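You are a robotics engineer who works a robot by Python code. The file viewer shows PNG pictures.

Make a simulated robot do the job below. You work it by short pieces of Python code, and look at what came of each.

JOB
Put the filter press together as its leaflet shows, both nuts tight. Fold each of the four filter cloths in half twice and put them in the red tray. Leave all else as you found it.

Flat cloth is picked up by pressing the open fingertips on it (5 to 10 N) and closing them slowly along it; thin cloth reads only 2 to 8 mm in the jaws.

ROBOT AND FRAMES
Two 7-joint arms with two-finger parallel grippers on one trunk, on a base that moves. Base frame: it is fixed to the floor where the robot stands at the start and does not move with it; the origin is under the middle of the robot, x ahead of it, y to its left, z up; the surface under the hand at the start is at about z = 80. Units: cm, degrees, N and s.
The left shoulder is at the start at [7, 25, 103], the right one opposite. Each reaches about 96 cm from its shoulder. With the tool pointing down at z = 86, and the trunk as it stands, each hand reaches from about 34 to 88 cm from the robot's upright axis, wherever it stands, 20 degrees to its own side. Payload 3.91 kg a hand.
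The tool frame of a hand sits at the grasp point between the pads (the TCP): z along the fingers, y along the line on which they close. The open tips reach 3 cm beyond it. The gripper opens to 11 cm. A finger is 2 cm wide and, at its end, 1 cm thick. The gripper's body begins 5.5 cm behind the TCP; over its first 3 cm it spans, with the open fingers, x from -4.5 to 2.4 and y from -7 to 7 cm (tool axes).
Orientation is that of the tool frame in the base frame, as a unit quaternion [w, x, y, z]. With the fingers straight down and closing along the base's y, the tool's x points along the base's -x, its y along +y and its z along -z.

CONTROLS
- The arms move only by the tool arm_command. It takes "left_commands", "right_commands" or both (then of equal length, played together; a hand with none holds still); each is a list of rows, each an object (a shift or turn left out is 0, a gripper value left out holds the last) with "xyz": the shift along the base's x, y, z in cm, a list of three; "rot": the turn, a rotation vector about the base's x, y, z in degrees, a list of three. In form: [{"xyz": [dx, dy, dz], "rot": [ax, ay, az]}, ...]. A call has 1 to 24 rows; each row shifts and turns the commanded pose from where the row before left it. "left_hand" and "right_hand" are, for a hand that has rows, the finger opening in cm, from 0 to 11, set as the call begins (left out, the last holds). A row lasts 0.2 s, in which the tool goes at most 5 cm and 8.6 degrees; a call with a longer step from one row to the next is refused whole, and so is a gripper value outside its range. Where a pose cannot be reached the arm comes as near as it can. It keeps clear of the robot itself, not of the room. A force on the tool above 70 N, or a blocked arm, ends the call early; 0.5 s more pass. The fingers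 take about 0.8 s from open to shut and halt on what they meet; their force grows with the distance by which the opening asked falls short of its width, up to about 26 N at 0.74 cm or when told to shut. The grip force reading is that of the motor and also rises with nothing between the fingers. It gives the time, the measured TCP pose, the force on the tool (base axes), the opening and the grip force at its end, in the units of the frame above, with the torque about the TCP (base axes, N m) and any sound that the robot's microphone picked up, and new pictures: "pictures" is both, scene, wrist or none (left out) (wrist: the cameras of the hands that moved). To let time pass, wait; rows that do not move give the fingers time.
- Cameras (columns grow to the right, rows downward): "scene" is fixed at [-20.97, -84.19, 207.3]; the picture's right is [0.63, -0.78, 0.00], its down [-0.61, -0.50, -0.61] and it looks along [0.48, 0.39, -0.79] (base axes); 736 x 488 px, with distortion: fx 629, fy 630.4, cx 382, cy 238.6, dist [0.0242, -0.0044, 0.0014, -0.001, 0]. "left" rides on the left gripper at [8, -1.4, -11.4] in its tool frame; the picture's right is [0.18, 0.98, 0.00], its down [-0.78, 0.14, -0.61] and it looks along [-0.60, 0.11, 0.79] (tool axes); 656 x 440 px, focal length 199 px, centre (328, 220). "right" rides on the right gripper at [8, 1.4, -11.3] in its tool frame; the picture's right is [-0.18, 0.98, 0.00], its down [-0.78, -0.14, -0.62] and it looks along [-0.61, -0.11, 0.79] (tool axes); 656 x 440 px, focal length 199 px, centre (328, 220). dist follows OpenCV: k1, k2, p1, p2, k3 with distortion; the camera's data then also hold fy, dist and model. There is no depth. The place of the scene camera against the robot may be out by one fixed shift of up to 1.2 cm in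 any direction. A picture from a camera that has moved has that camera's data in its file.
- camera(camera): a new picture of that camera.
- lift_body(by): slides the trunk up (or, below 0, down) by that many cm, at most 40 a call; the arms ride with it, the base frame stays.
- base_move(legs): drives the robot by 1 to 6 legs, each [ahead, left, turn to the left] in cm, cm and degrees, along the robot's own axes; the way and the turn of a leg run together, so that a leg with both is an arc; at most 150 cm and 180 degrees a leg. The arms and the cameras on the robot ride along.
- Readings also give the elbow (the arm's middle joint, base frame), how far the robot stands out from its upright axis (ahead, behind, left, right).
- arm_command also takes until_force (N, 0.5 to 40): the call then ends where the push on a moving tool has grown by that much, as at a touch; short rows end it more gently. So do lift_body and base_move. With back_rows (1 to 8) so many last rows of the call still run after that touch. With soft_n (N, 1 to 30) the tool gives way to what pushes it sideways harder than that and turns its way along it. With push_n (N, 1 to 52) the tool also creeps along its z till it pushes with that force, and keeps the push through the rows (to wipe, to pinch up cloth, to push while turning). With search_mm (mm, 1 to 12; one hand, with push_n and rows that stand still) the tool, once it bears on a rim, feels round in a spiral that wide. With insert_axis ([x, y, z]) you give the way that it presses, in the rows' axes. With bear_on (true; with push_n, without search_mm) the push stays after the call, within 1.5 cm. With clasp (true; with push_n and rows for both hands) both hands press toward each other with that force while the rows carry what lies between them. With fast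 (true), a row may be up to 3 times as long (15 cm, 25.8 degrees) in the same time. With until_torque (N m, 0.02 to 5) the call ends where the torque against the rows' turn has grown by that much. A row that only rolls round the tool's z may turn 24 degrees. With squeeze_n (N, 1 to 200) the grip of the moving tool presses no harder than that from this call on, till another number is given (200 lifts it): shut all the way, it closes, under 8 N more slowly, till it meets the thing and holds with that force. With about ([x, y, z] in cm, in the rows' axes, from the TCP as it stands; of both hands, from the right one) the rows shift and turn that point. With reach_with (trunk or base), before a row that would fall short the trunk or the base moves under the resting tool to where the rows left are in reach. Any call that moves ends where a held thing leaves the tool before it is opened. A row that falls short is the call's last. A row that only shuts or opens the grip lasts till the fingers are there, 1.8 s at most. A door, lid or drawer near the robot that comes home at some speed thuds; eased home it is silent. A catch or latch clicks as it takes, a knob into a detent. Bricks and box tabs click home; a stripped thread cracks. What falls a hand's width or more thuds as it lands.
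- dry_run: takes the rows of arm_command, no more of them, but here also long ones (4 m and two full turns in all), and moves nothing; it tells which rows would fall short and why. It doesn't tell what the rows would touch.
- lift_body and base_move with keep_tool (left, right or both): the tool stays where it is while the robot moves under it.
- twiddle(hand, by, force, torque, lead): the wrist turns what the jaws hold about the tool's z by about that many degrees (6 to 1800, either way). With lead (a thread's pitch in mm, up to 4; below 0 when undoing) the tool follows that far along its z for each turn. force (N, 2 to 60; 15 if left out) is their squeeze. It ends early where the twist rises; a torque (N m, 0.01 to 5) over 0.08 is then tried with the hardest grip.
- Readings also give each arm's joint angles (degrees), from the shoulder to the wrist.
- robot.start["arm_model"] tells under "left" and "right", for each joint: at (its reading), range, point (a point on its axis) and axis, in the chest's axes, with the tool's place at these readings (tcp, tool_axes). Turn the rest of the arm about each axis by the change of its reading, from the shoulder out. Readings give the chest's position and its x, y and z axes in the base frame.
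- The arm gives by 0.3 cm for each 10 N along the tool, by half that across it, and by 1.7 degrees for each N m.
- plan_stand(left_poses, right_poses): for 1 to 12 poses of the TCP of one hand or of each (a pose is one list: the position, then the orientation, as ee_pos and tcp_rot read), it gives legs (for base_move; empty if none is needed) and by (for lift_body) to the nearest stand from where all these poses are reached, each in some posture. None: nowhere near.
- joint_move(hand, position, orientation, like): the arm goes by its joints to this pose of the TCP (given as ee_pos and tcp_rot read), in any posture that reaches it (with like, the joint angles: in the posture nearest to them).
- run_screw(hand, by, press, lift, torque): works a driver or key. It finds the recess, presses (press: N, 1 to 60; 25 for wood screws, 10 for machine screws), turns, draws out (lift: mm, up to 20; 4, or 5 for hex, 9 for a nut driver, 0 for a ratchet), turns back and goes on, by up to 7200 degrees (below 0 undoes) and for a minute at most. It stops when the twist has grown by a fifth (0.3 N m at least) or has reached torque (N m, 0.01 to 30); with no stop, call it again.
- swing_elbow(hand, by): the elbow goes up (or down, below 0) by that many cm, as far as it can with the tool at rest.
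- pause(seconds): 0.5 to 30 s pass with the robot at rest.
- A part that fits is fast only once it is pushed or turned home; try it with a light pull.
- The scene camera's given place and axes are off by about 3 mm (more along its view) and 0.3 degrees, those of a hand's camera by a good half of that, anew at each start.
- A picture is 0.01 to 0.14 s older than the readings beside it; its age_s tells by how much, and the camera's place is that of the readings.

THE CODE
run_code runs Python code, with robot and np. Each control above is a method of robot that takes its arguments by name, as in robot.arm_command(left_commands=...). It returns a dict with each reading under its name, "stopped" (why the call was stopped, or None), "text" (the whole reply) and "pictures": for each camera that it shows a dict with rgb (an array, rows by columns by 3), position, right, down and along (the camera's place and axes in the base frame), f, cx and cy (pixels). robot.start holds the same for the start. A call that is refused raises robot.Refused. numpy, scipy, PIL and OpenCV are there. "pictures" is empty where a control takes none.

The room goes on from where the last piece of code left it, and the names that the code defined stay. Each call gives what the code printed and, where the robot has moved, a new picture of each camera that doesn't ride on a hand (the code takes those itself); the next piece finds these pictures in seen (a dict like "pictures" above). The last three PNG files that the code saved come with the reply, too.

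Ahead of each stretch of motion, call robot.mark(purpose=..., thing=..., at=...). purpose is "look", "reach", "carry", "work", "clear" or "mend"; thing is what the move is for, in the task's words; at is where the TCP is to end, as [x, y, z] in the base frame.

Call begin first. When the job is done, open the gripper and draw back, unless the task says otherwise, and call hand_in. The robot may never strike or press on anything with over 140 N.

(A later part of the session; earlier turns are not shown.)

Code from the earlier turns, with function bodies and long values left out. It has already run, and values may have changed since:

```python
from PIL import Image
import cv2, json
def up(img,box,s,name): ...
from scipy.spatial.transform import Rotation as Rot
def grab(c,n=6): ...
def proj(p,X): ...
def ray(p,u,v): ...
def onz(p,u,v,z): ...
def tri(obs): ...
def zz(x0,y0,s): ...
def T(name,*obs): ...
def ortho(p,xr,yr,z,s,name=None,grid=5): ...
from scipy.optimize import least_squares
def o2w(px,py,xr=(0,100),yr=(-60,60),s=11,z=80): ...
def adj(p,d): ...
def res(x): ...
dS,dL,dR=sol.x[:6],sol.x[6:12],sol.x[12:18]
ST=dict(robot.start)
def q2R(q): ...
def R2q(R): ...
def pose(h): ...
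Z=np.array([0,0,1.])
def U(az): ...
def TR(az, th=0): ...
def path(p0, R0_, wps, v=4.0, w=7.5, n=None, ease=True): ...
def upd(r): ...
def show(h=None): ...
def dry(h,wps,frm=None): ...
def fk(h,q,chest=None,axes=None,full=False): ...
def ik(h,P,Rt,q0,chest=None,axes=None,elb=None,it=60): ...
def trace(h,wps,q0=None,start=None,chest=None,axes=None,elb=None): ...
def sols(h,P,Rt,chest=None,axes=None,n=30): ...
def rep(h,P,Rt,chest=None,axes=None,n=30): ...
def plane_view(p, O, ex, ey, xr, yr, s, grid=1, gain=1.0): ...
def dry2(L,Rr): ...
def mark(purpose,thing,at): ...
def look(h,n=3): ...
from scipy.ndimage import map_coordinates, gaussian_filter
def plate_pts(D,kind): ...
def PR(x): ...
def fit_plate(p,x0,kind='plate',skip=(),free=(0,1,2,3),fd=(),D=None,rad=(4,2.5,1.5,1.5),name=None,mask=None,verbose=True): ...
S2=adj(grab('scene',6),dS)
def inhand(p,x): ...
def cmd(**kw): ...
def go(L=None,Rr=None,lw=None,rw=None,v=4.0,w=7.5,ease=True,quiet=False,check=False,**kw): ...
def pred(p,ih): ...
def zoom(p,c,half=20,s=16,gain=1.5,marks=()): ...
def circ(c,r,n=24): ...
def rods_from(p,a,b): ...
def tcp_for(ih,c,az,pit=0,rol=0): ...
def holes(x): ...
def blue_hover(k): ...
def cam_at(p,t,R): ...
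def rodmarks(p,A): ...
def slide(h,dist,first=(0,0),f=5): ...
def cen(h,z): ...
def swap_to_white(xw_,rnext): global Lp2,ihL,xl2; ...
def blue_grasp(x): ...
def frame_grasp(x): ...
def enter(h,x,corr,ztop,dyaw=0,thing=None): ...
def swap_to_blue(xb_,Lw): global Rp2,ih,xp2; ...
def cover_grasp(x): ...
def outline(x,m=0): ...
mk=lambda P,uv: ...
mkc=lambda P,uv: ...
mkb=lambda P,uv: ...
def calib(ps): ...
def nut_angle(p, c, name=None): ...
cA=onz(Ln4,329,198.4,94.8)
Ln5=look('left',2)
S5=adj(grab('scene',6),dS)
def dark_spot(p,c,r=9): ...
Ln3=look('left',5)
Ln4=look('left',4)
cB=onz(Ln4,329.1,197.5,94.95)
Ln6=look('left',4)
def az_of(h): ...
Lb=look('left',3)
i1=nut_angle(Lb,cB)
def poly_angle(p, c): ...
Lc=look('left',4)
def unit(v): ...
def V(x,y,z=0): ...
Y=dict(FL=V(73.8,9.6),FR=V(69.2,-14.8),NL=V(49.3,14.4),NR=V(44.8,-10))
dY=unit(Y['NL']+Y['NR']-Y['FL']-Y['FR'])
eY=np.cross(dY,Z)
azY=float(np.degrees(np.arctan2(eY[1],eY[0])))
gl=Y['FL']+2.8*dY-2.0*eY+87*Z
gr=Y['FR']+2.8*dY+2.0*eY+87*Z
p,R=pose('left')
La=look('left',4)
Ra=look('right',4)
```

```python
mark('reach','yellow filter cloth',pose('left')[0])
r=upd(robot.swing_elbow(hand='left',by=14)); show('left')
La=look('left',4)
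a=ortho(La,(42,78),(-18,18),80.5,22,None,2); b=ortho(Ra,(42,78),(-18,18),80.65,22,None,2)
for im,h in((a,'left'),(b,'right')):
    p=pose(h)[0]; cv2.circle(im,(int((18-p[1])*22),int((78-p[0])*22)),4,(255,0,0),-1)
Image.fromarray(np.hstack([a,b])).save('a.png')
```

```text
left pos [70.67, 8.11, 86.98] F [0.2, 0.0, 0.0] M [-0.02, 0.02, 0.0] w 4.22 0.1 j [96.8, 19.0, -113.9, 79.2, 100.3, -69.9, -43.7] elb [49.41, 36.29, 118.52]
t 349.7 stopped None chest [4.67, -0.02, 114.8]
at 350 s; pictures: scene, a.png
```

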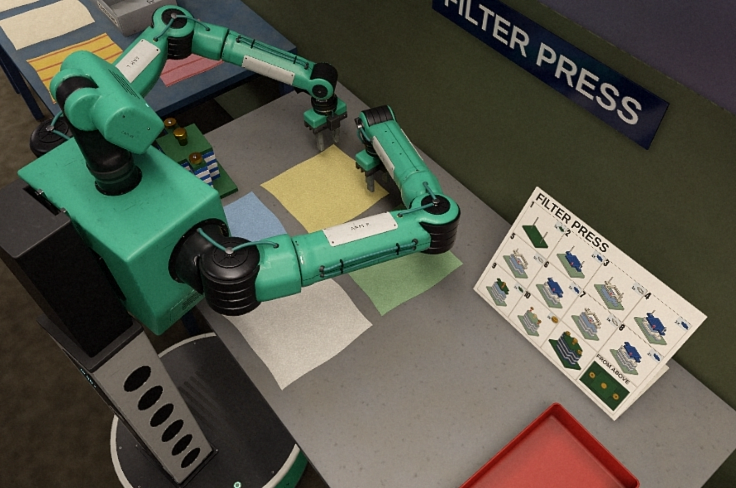

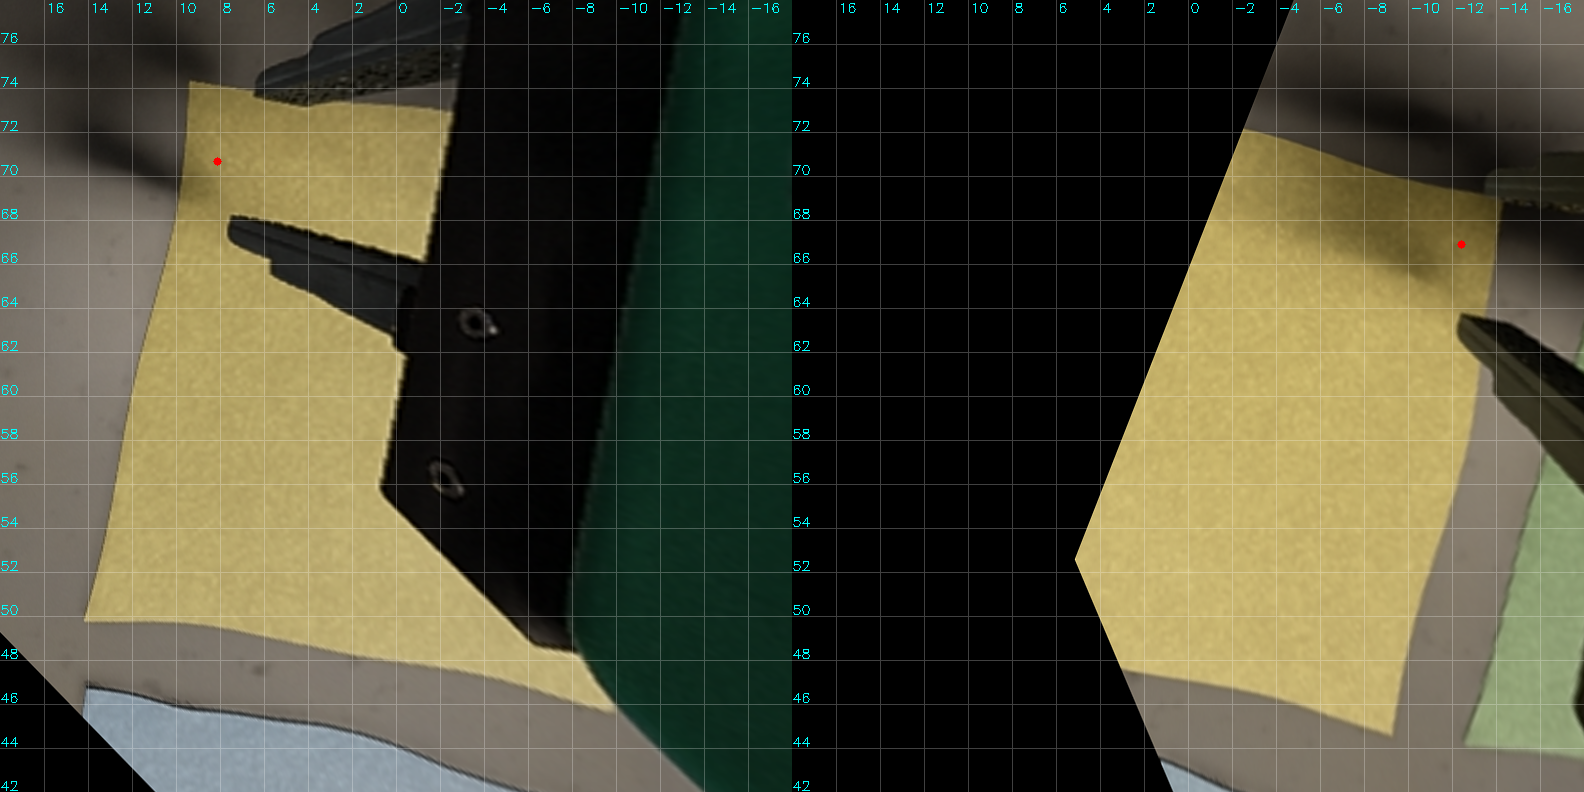

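```python
YL=dict(F=V(74.3,9.4),N=V(49.75,14.15)); YR=dict(F=V(69.05,-14.1),N=V(44.55,-9.3))
gl=YL['F']+2.8*dY-1.8*eY+83.9*Z; gr=YR['F']+2.8*dY+1.8*eY+84.05*Z
mark('reach','yellow filter cloth',gl)
go(L=[(gl,TR(azY))],Rr=[(gr,TR(azY))],v=2,quiet=True)
mark('work','yellow filter cloth',gl-0.4*Z)
S_=[{}]
cmd(left_commands=S_*3,right_commands=S_*3,push_n=7); show()
cmd(left_commands=S_*7,right_commands=S_*7,push_n=7,left_hand=0,right_hand=0,squeeze_n=20); show()
La=look('left',3);Ra=look('right',3)
up(La['rgb'],(150,60,500,270),4,'a.png');up(Ra['rgb'],(150,60,500,270),4,'b.png')
```

```text
left pos [71.16, 8.21, 83.6] F [-0.5, 1.1, 7.5] M [0.01, -0.05, 0.03] w 4.22 0.0 j [93.2, 17.9, -114.7, 76.1, 98.9, -67.6, -45.3] elb [49.7, 35.49, 116.5]
right pos [66.6, -11.79, 83.39] F [-0.1, -0.3, 2.7] M [-0.05, 0.01, 0.02] w 4.22 0.2 j [80.8, 28.9, -95.3, 88.4, -97.9, 79.7, -18.3] elb [46.61, -42.61, 109.29]
t 351.8 stopped None chest [4.53, -0.03, 115.19]
left pos [71.21, 8.15, 83.61] F [-0.9, 0.0, 7.3] M [-0.01, 0.04, 0.01] w 0.26 26.1 j [93.0, 17.7, -114.5, 75.6, 99.0, -68.0, -45.6] elb [49.8, 35.41, 116.41]
right pos [66.58, -11.79, 83.37] F [-1.0, 0.9, 6.3] M [-0.01, 0.0, 0.0] w 0.26 26.0 j [80.8, 28.9, -95.3, 88.5, -98.3, 79.6, -18.1] elb [46.58, -42.58, 109.2]
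t 354.8 stopped None chest [4.49, -0.02, 115.17]
at 355 s; pictures: scene, a.png, b.png
```

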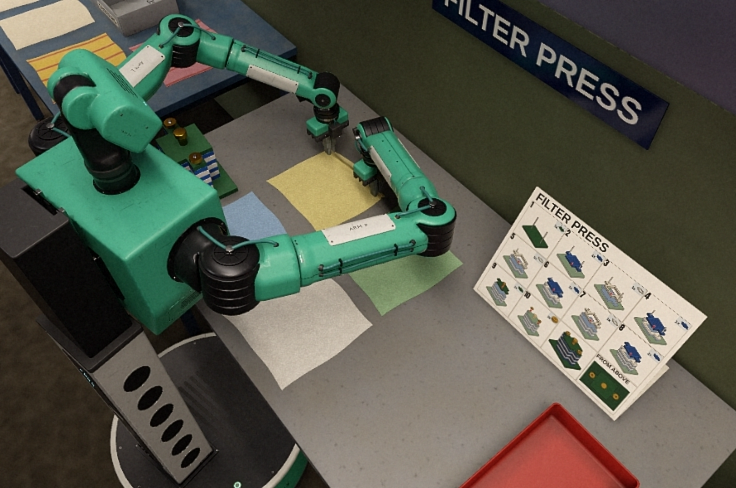

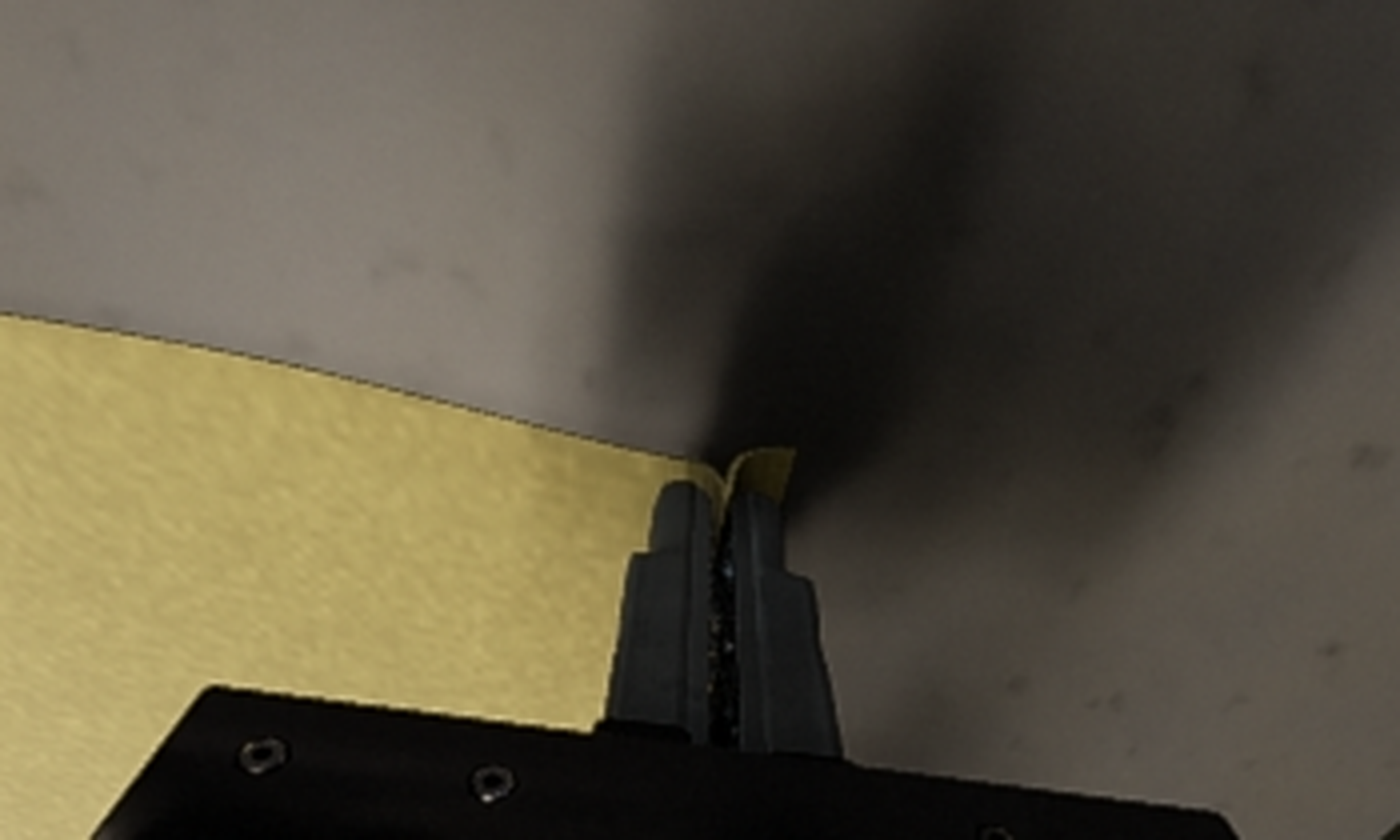

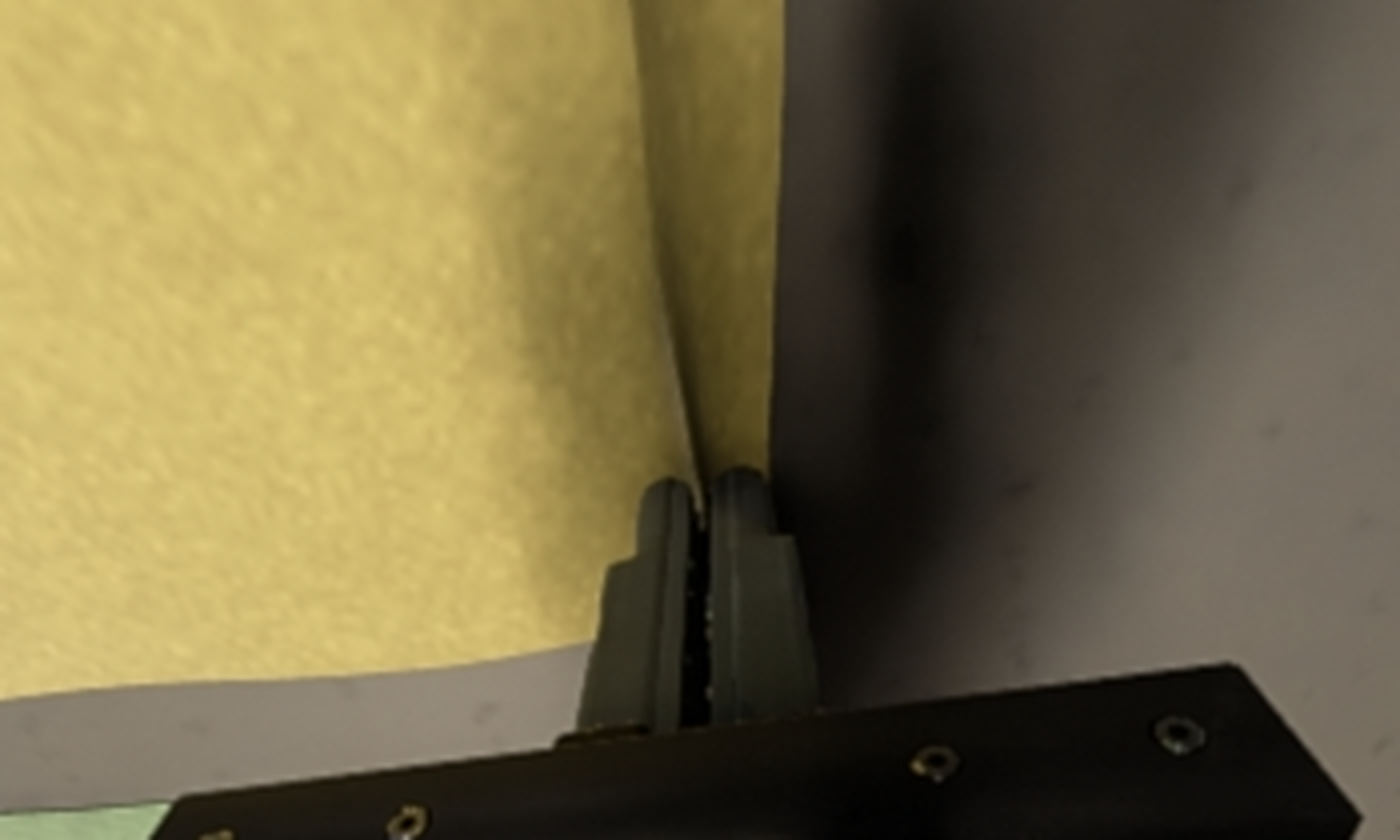

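```python
a=ortho(La,(42,78),(-18,18),80.5,22,None,2); b=ortho(Ra,(42,78),(-18,18),80.5,22,None,2)
Image.fromarray(np.hstack([a,b])).save('a.png')
def cloth_mask(p,xr,yr,s,col,z=80.5):
    im=ortho(p,xr,yr,z,s,None,0); hsv=cv2.cvtColor(im,cv2.COLOR_RGB2HSV).astype(int); H,Sa,Va=hsv[...,0],hsv[...,1],hsv[...,2]
    m={'yellow':(H>19)&(H<32)&(Sa>80)&(Va>50),'green':(H>34)&(H<60)&(Sa>50)&(Va>70),'blue':(H>95)&(H<115)&(Sa>45)&(Va>60),'white':(H<30)&(Sa<60)&(Va>155)}[col]
    m=cv2.morphologyEx(m.astype(np.uint8),cv2.MORPH_OPEN,np.ones((3,3),np.uint8)); n,lab,st,_=cv2.connectedComponentsWithStats(m)
    k=1+st[1:,4].argmax(); r,c=np.nonzero(lab==k); return np.c_[xr[1]-(r+0.5)/s,yr[1]-(c+0.5)/s,0*r]
def corner(P,dirv): return P[(P@dirv).argmax()]
PL=cloth_mask(La,(42,78),(-18,18),15,'yellow'); PRr=cloth_mask(Ra,(42,78),(-18,18),15,'yellow')
NL=corner(PL,dY+eY); NR=corner(PRr,dY-eY); print(NL,NR)
print((NL-pose('left')[0])@dY,(NR-pose('right')[0])@dY)
```

```text
[52.1   13.833  0.   ] [46.567 -9.567  0.   ]
19.846900935097946 20.066773451293848
at 355 s; pictures: a.png
```

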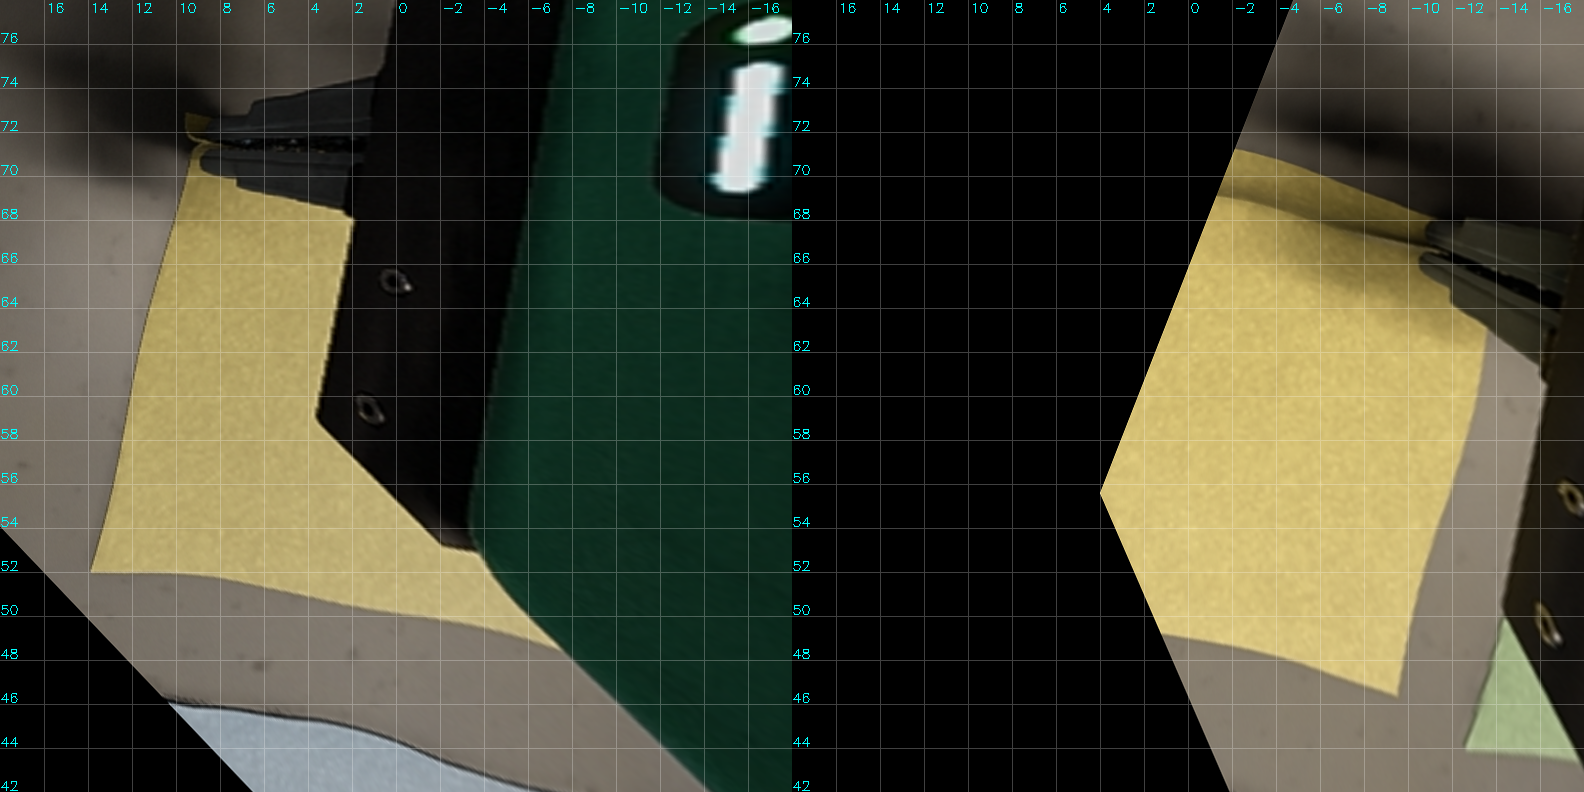

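```python
TIP=3.05
def lean(R0_,d,phi):
    # palm leads along d, fingers trail
    ax=np.cross(Z,d); return Rot.from_rotvec(ax*np.radians(phi)).as_matrix()@R0_
def fold_wps(h,d,Tr,H,hend,phi,side=0,n=10,R0_=None):
    p,R=pose(h); tip=p+TIP*R[:,2]; e=np.cross(d,Z); out=[]
    if R0_ is not None: R=R0_
    for k in range(1,n+1):
        t=np.pi*k/n; s=(1-np.cos(t))/2; s=0.7*s+0.3*k/n
        q=tip+d*Tr*s+e*side*s+Z*(H*np.sin(t)+hend*k/n); Rk=lean(R,d,phi*k/n); out.append((q-TIP*Rk[:,2],Rk))
    return out
wl=fold_wps('left',dY,14.6,6.0,1.4,25,R0_=TR(azY)); wr=fold_wps('right',dY,14.7,6.0,1.4,25,R0_=TR(azY))
mark('work','yellow filter cloth',wl[-1][0])
go(L=wl,Rr=wr,v=1.7,check=True)
La=look('left',3);Ra=look('right',3)
up(La['rgb'],(50,20,550,300),2.8,'a.png');up(Ra['rgb'],(50,20,550,300),2.8,'b.png')
```

```text
left pos [55.6, 11.33, 84.39] F [0.0, -0.1, 0.2] M [0.0, 0.06, 0.01] w 0.26 26.0 j [98.5, 33.2, -123.1, 122.8, 51.4, -60.4, 2.8] elb [45.29, 45.5, 119.31]
t 358.1 stopped None chest [4.55, 0.0, 115.22]
right pos [50.98, -8.69, 84.14] F [-0.4, 0.0, 0.5] M [0.01, 0.0, 0.01] w 0.26 26.1 j [80.9, 30.0, -104.7, 125.7, -131.3, 88.1, 22.0] elb [46.21, -43.29, 109.11]
t 358.1 stopped None chest [4.55, 0.0, 115.22]
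at 358 s; pictures: scene, a.png, b.png
```

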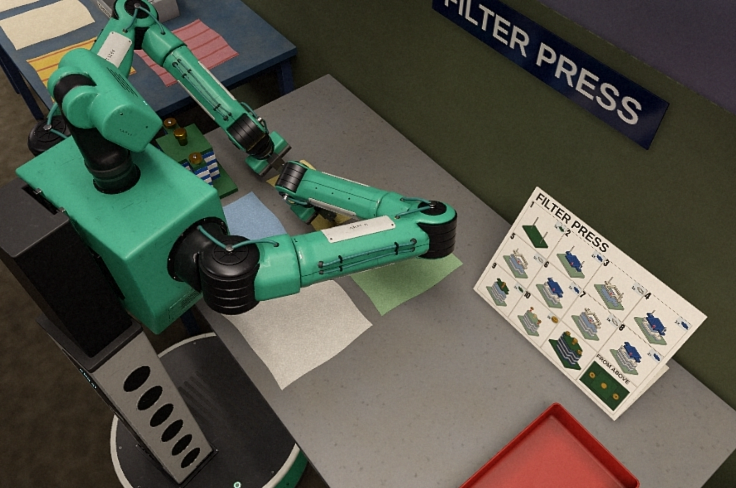

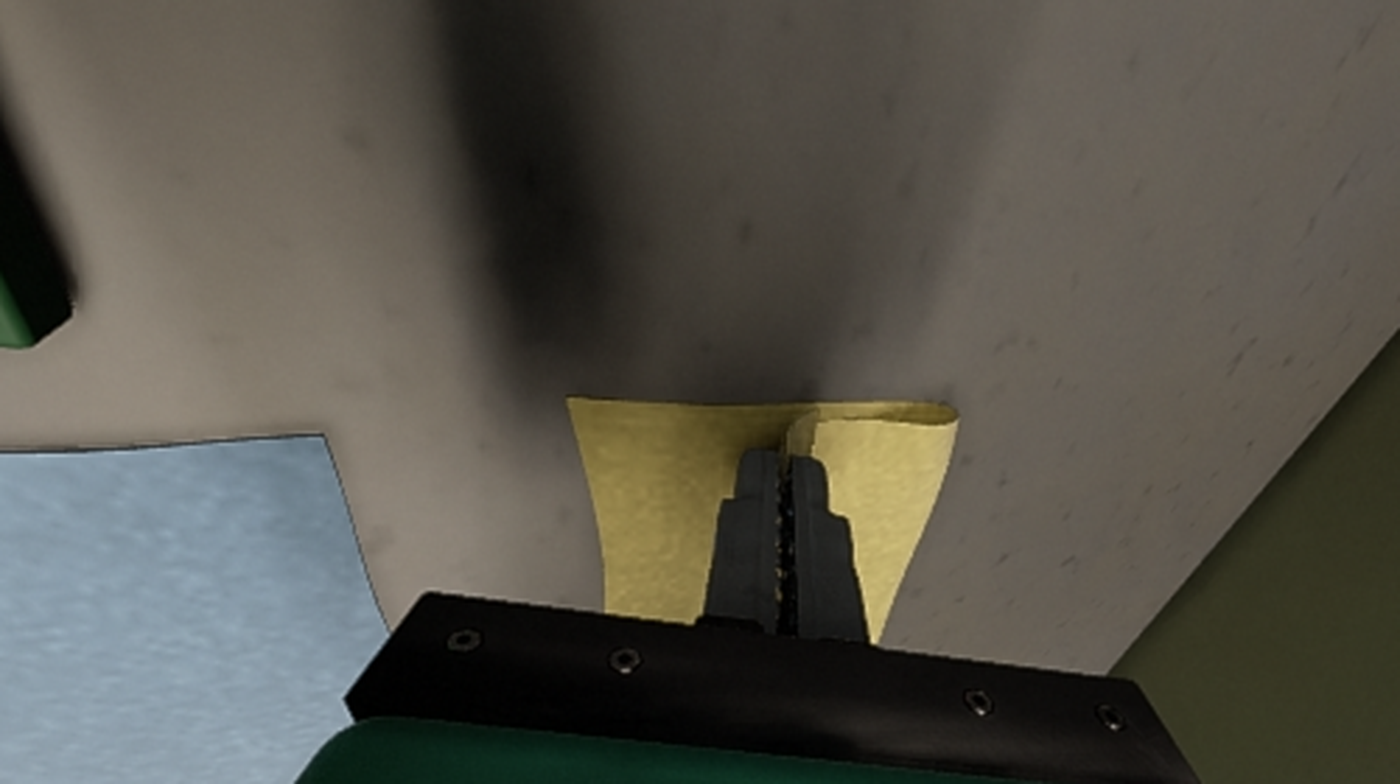

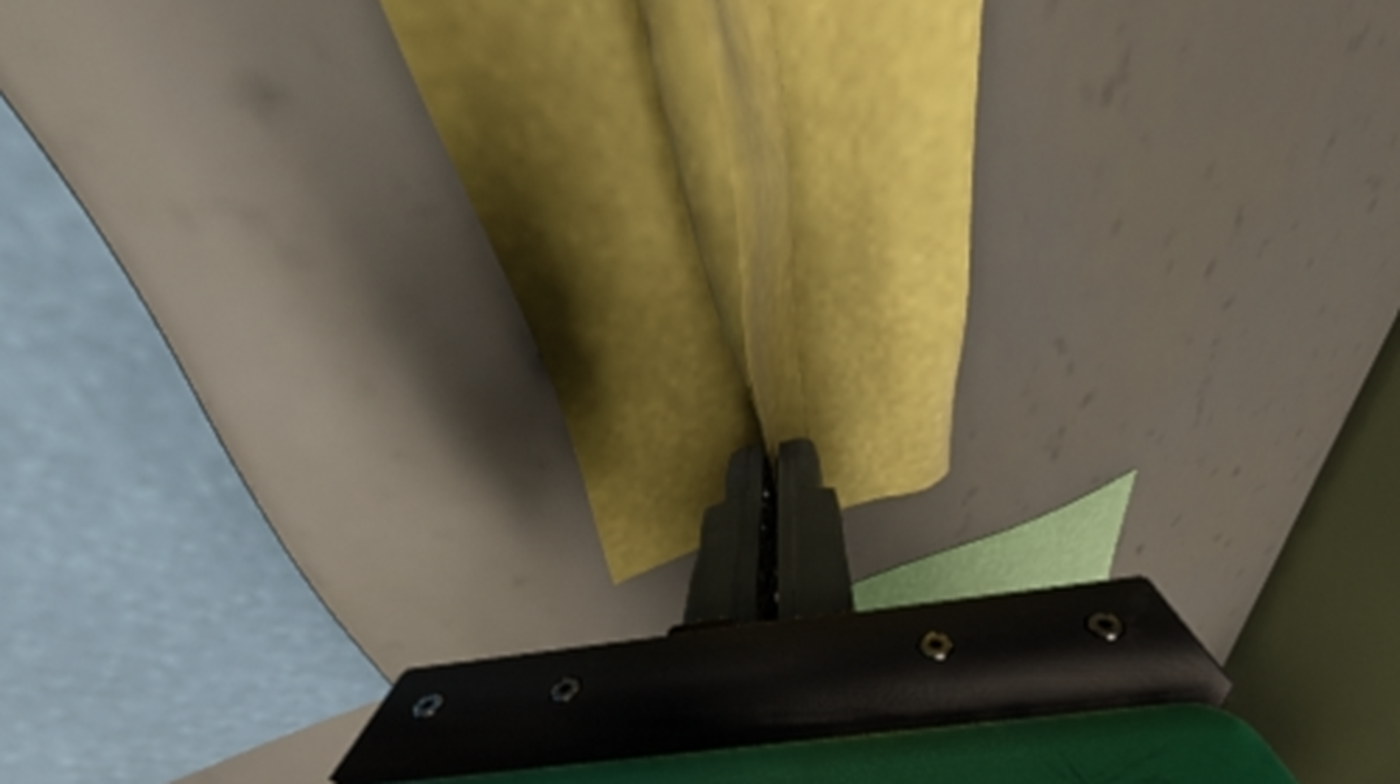

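```python
pl,Rl=pose('left');pr,Rr_=pose('right'); mark('clear','yellow filter cloth',pl+5*Z)
dd=[{'xyz':[float(a) for a in 0.3*Z+0.15*dY]},{'xyz':[float(a) for a in 0.5*Z+0.2*dY]},{'xyz':[float(a) for a in 0.8*Z+0.3*dY]},{'xyz':[float(a) for a in 1.2*Z+0.3*dY]}]
cmd(left_commands=dd,right_commands=dd,left_hand=5,right_hand=5,squeeze_n=200)
La=look('left',3);Ra=look('right',3)
up(La['rgb'],(50,20,550,300),2.8,'a.png');up(Ra['rgb'],(50,20,550,300),2.8,'b.png')
```

```text
at 359 s; pictures: scene, a.png, b.png
```

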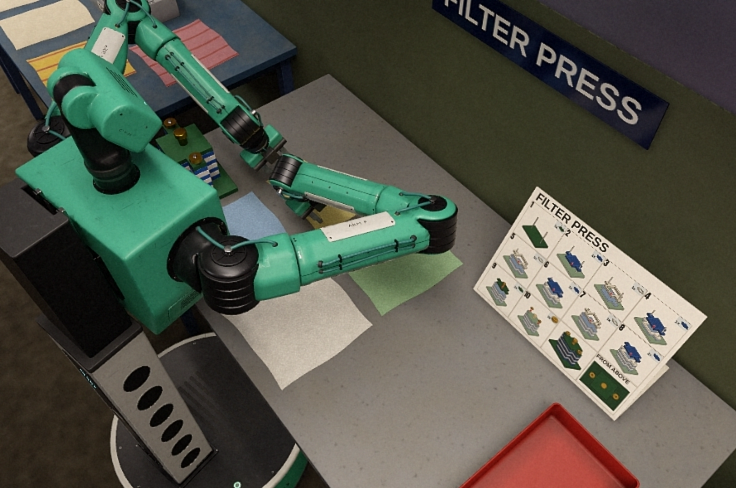

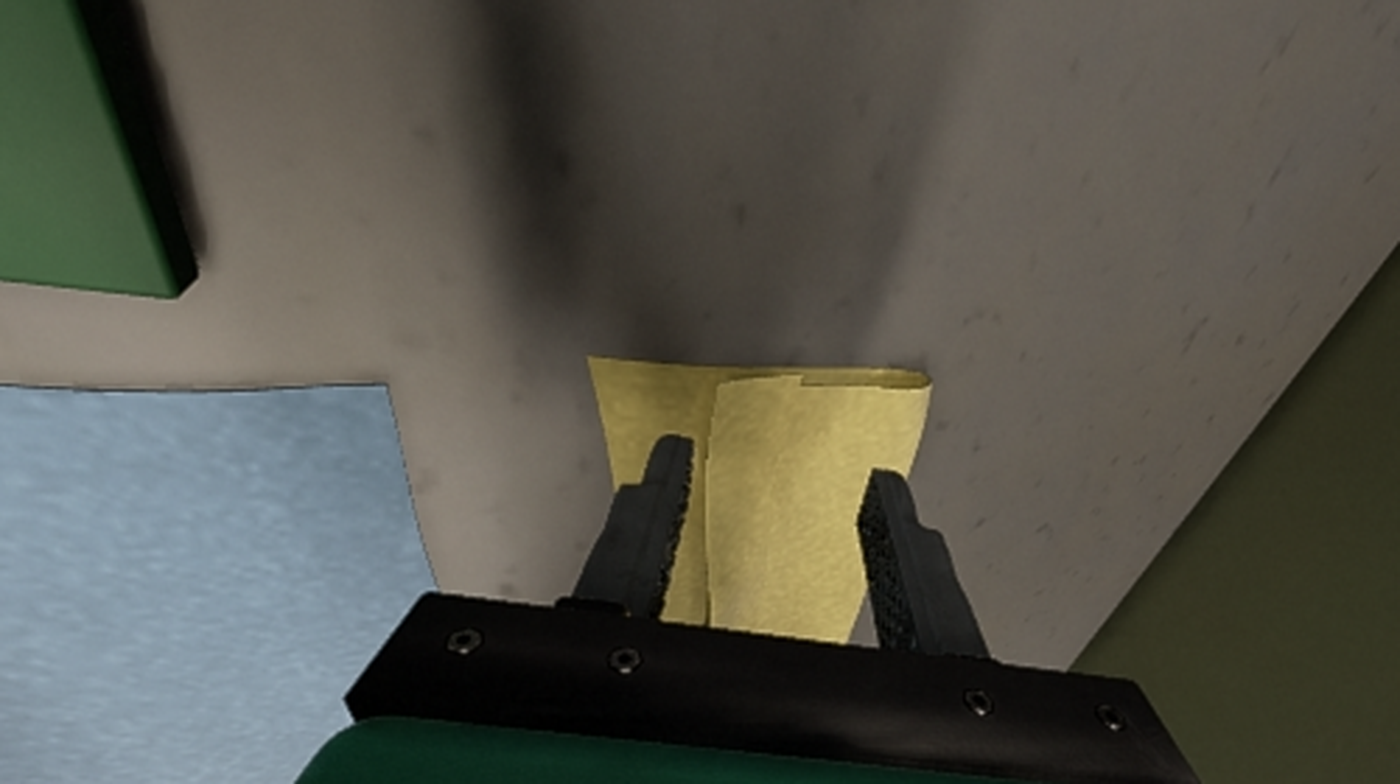

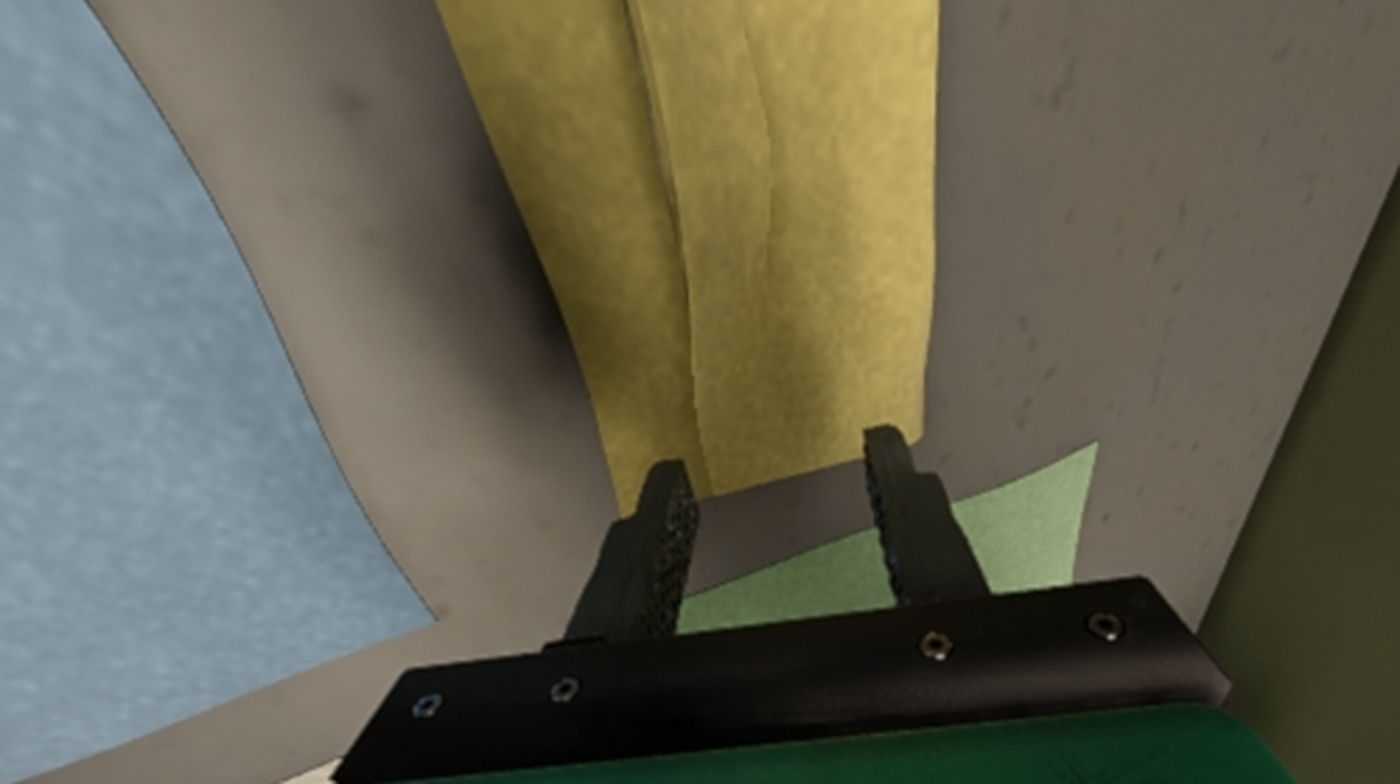

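```python
a=ortho(La,(42,70),(-16,18),80.8,23,None,2); b=ortho(Ra,(42,70),(-16,18),80.8,23,None,2)
Image.fromarray(np.hstack([a,b])).save('a.png'); show()
```

```text
left pos [54.68, 11.55, 87.18] F [0.0, -0.2, -0.2] M [0.0, 0.01, 0.0] w 5.06 0.0 j [101.4, 34.6, -121.7, 125.8, 54.7, -62.1, 2.0] elb [44.5, 46.29, 120.89]
right pos [50.01, -8.51, 86.93] F [-0.5, 0.8, 0.2] M [-0.08, -0.04, -0.04] w 4.99 0.1 j [82.9, 29.7, -102.6, 128.3, -128.1, 91.2, 22.9] elb [46.51, -43.2, 110.41]
t 359.3 stopped None chest [4.54, 0.02, 115.21]
at 359 s; pictures: a.png
```

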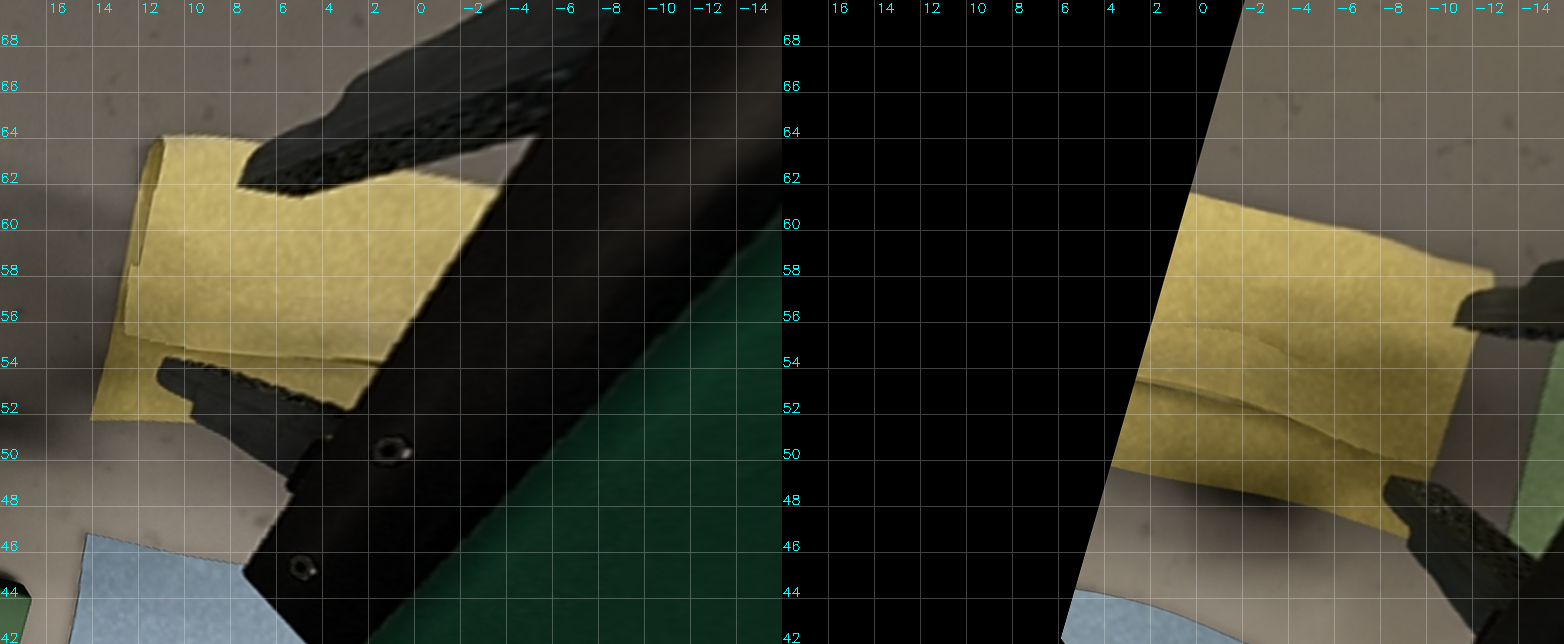

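```python
ZC={'left':83.62,'right':83.40}   # TCP height with the tips on one layer
def pinch(gl,Rl,gr,Rr_,w,thing,via=None,layers=1,purpose='work'):
    zl=ZC['left']+0.13*(layers-1); zr=ZC['right']+0.13*(layers-1)
    gl=np.r_[gl[:2],zl+0.15]; gr=np.r_[gr[:2],zr+0.15]
    mark('reach' if purpose=='work' else purpose,thing,gl)
    go(L=(via[0] if via else [])+[(gl+2*Z,Rl),(gl,Rl)],Rr=(via[1] if via else [])+[(gr+2*Z,Rr_),(gr,Rr_)],lw=w,rw=w,v=3.2,quiet=True,check=True)
    mark(purpose,thing,gl-0.2*Z)
    cmd(left_commands=S_*3,right_commands=S_*3,push_n=7); print(ST['left_wrist_force'],ST['right_wrist_force'])
    cmd(left_commands=S_*6,right_commands=S_*6,push_n=7,left_hand=0,right_hand=0,squeeze_n=20); show()
gl=V(64.1,11.3)+2.5*dY-1.8*eY; gr=V(58.2,-12.9)+2.5*dY+1.8*eY
pinch(gl,TR(azY),gr,TR(azY),3.2,'yellow filter cloth',layers=2,purpose='mend')
La=look('left',2);Ra=look('right',2)
up(La['rgb'],(150,60,500,270),3,'c.png')
assert ST['left_gripper_width']>0.15 and ST['right_gripper_width']>0.15
pl,pr=pose('left')[0],pose('right')[0]; mark('mend','yellow filter cloth',pl+5*dY+11.5*Z)
go(L=[(pl+1.2*dY+4*Z,None),(pl+5*dY+11.5*Z,None)],Rr=[(pr+1.2*dY+4*Z,None),(pr+5*dY+11.5*Z,None)],v=2.2,check=True)
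La=look('left',3);Ra=look('right',3)
up(La['rgb'],(50,20,550,300),2.8,'a.png');up(Ra['rgb'],(50,20,550,300),2.8,'b.png')
```

```text
[-0.4, -0.1, 8.6] [0.9, -0.5, 6.8]
left pos [61.29, 9.93, 83.59] F [0.3, -1.7, 6.7] M [-0.05, 0.03, 0.0] w 0.99 16.5 j [97.8, 25.3, -119.2, 98.4, 93.2, -63.4, -30.7] elb [47.79, 40.49, 119.18]
right pos [56.1, -10.59, 83.46] F [-0.3, 0.1, 6.8] M [0.01, -0.02, 0.01] w 0.22 26.2 j [79.9, 33.8, -96.7, 108.1, -102.2, 80.5, -3.0] elb [44.91, -45.61, 108.9]
t 363.8 stopped None chest [4.5, -0.03, 115.09]
left pos [56.32, 10.93, 94.83] F [0.1, -0.2, -0.1] M [-0.02, 0.03, 0.02] w 0.16 22.5 j [108.5, 31.5, -114.2, 111.2, 99.8, -71.3, -26.4] elb [44.6, 44.4, 125.5]
t 365.6 stopped None chest [4.57, -0.01, 115.15]
right pos [51.23, -9.69, 94.67] F [0.5, 0.2, -0.2] M [0.02, 0.07, 0.0] w 0.22 25.5 j [88.2, 35.1, -90.0, 119.2, -92.1, 89.5, 5.3] elb [44.99, -46.4, 114.1]
t 365.6 stopped None chest [4.57, -0.01, 115.15]
at 366 s; pictures: scene, c.png, a.png, b.png
```

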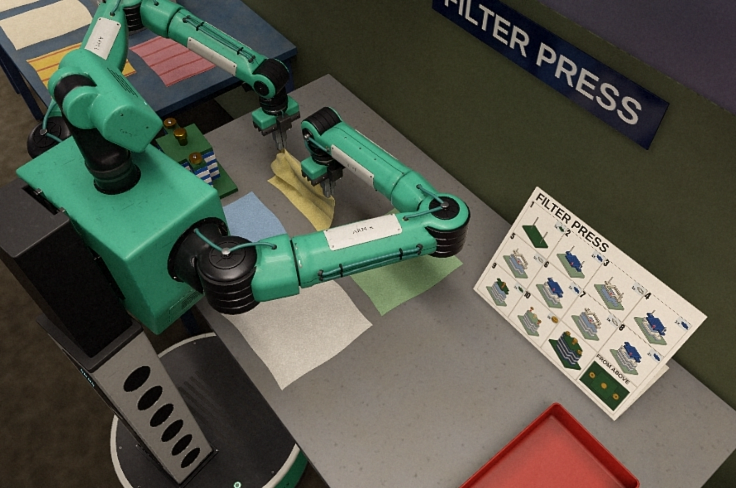

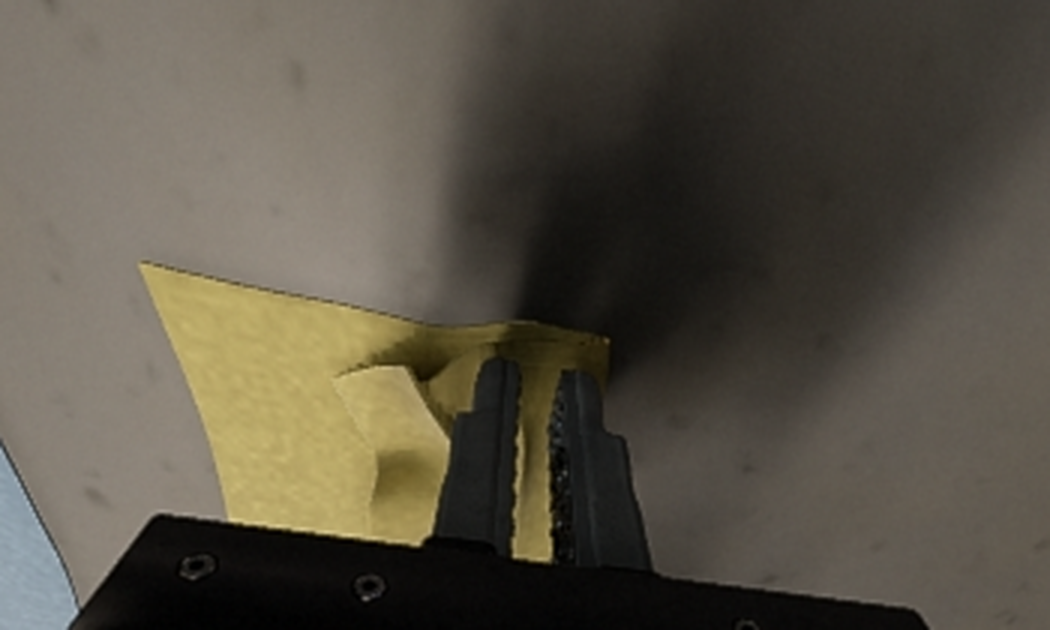

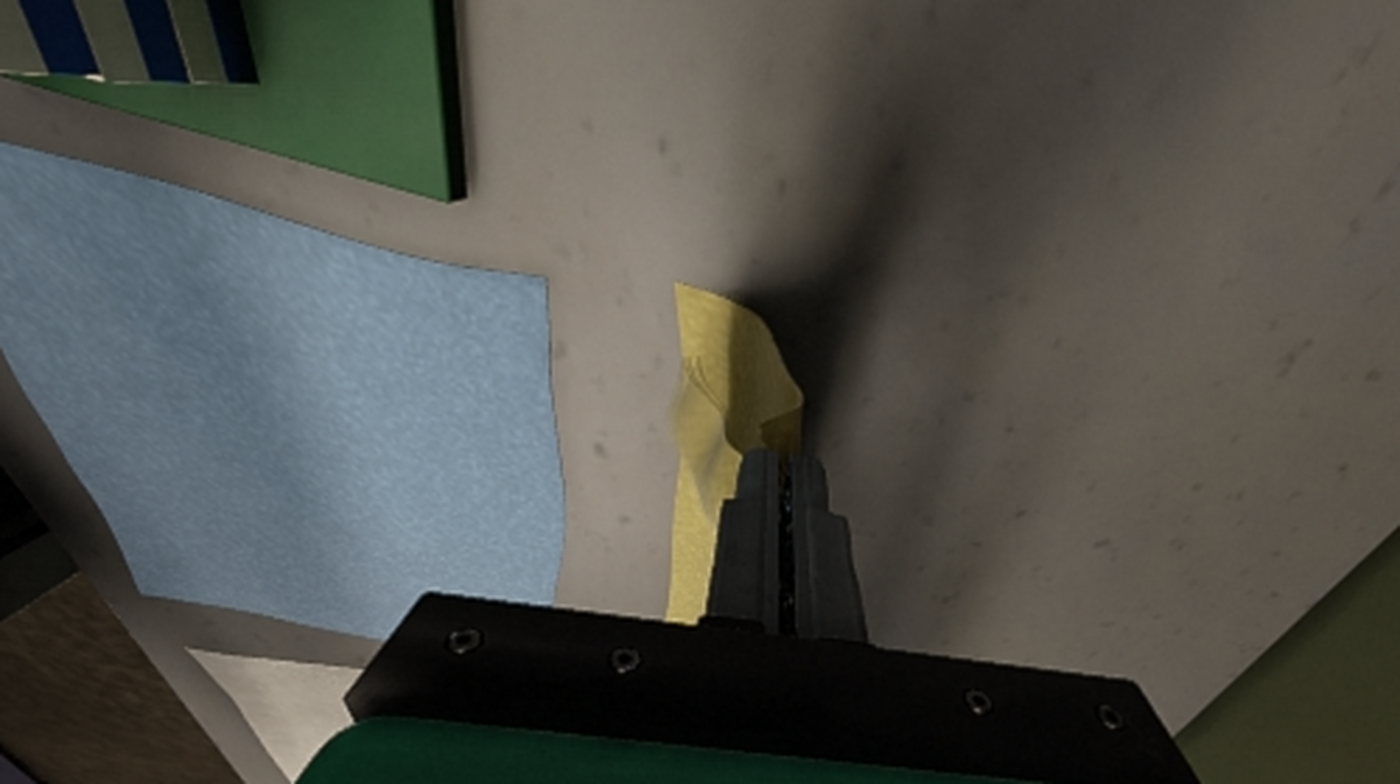

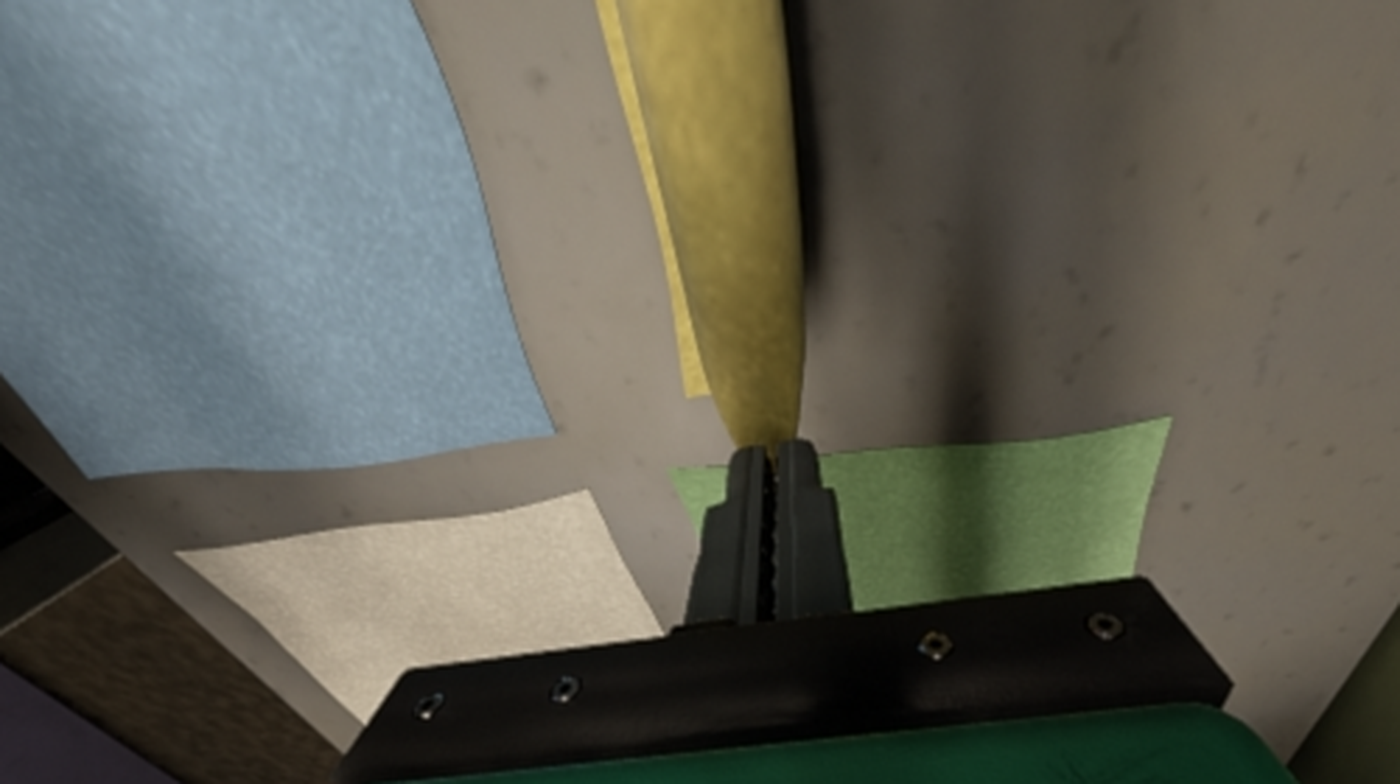

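```python
S6=adj(grab('scene',8),dS); Image.fromarray(zoom(S6,(305,185),50,11,gain=1.1)).save('a.png')
Image.fromarray(zoom(La,(320,160),50,11,gain=1.4)).save('b.png')
up(Ra['rgb'],(0,0,656,440),2,'c.png')
```

```text
at 366 s; pictures: a.png, b.png, c.png
```

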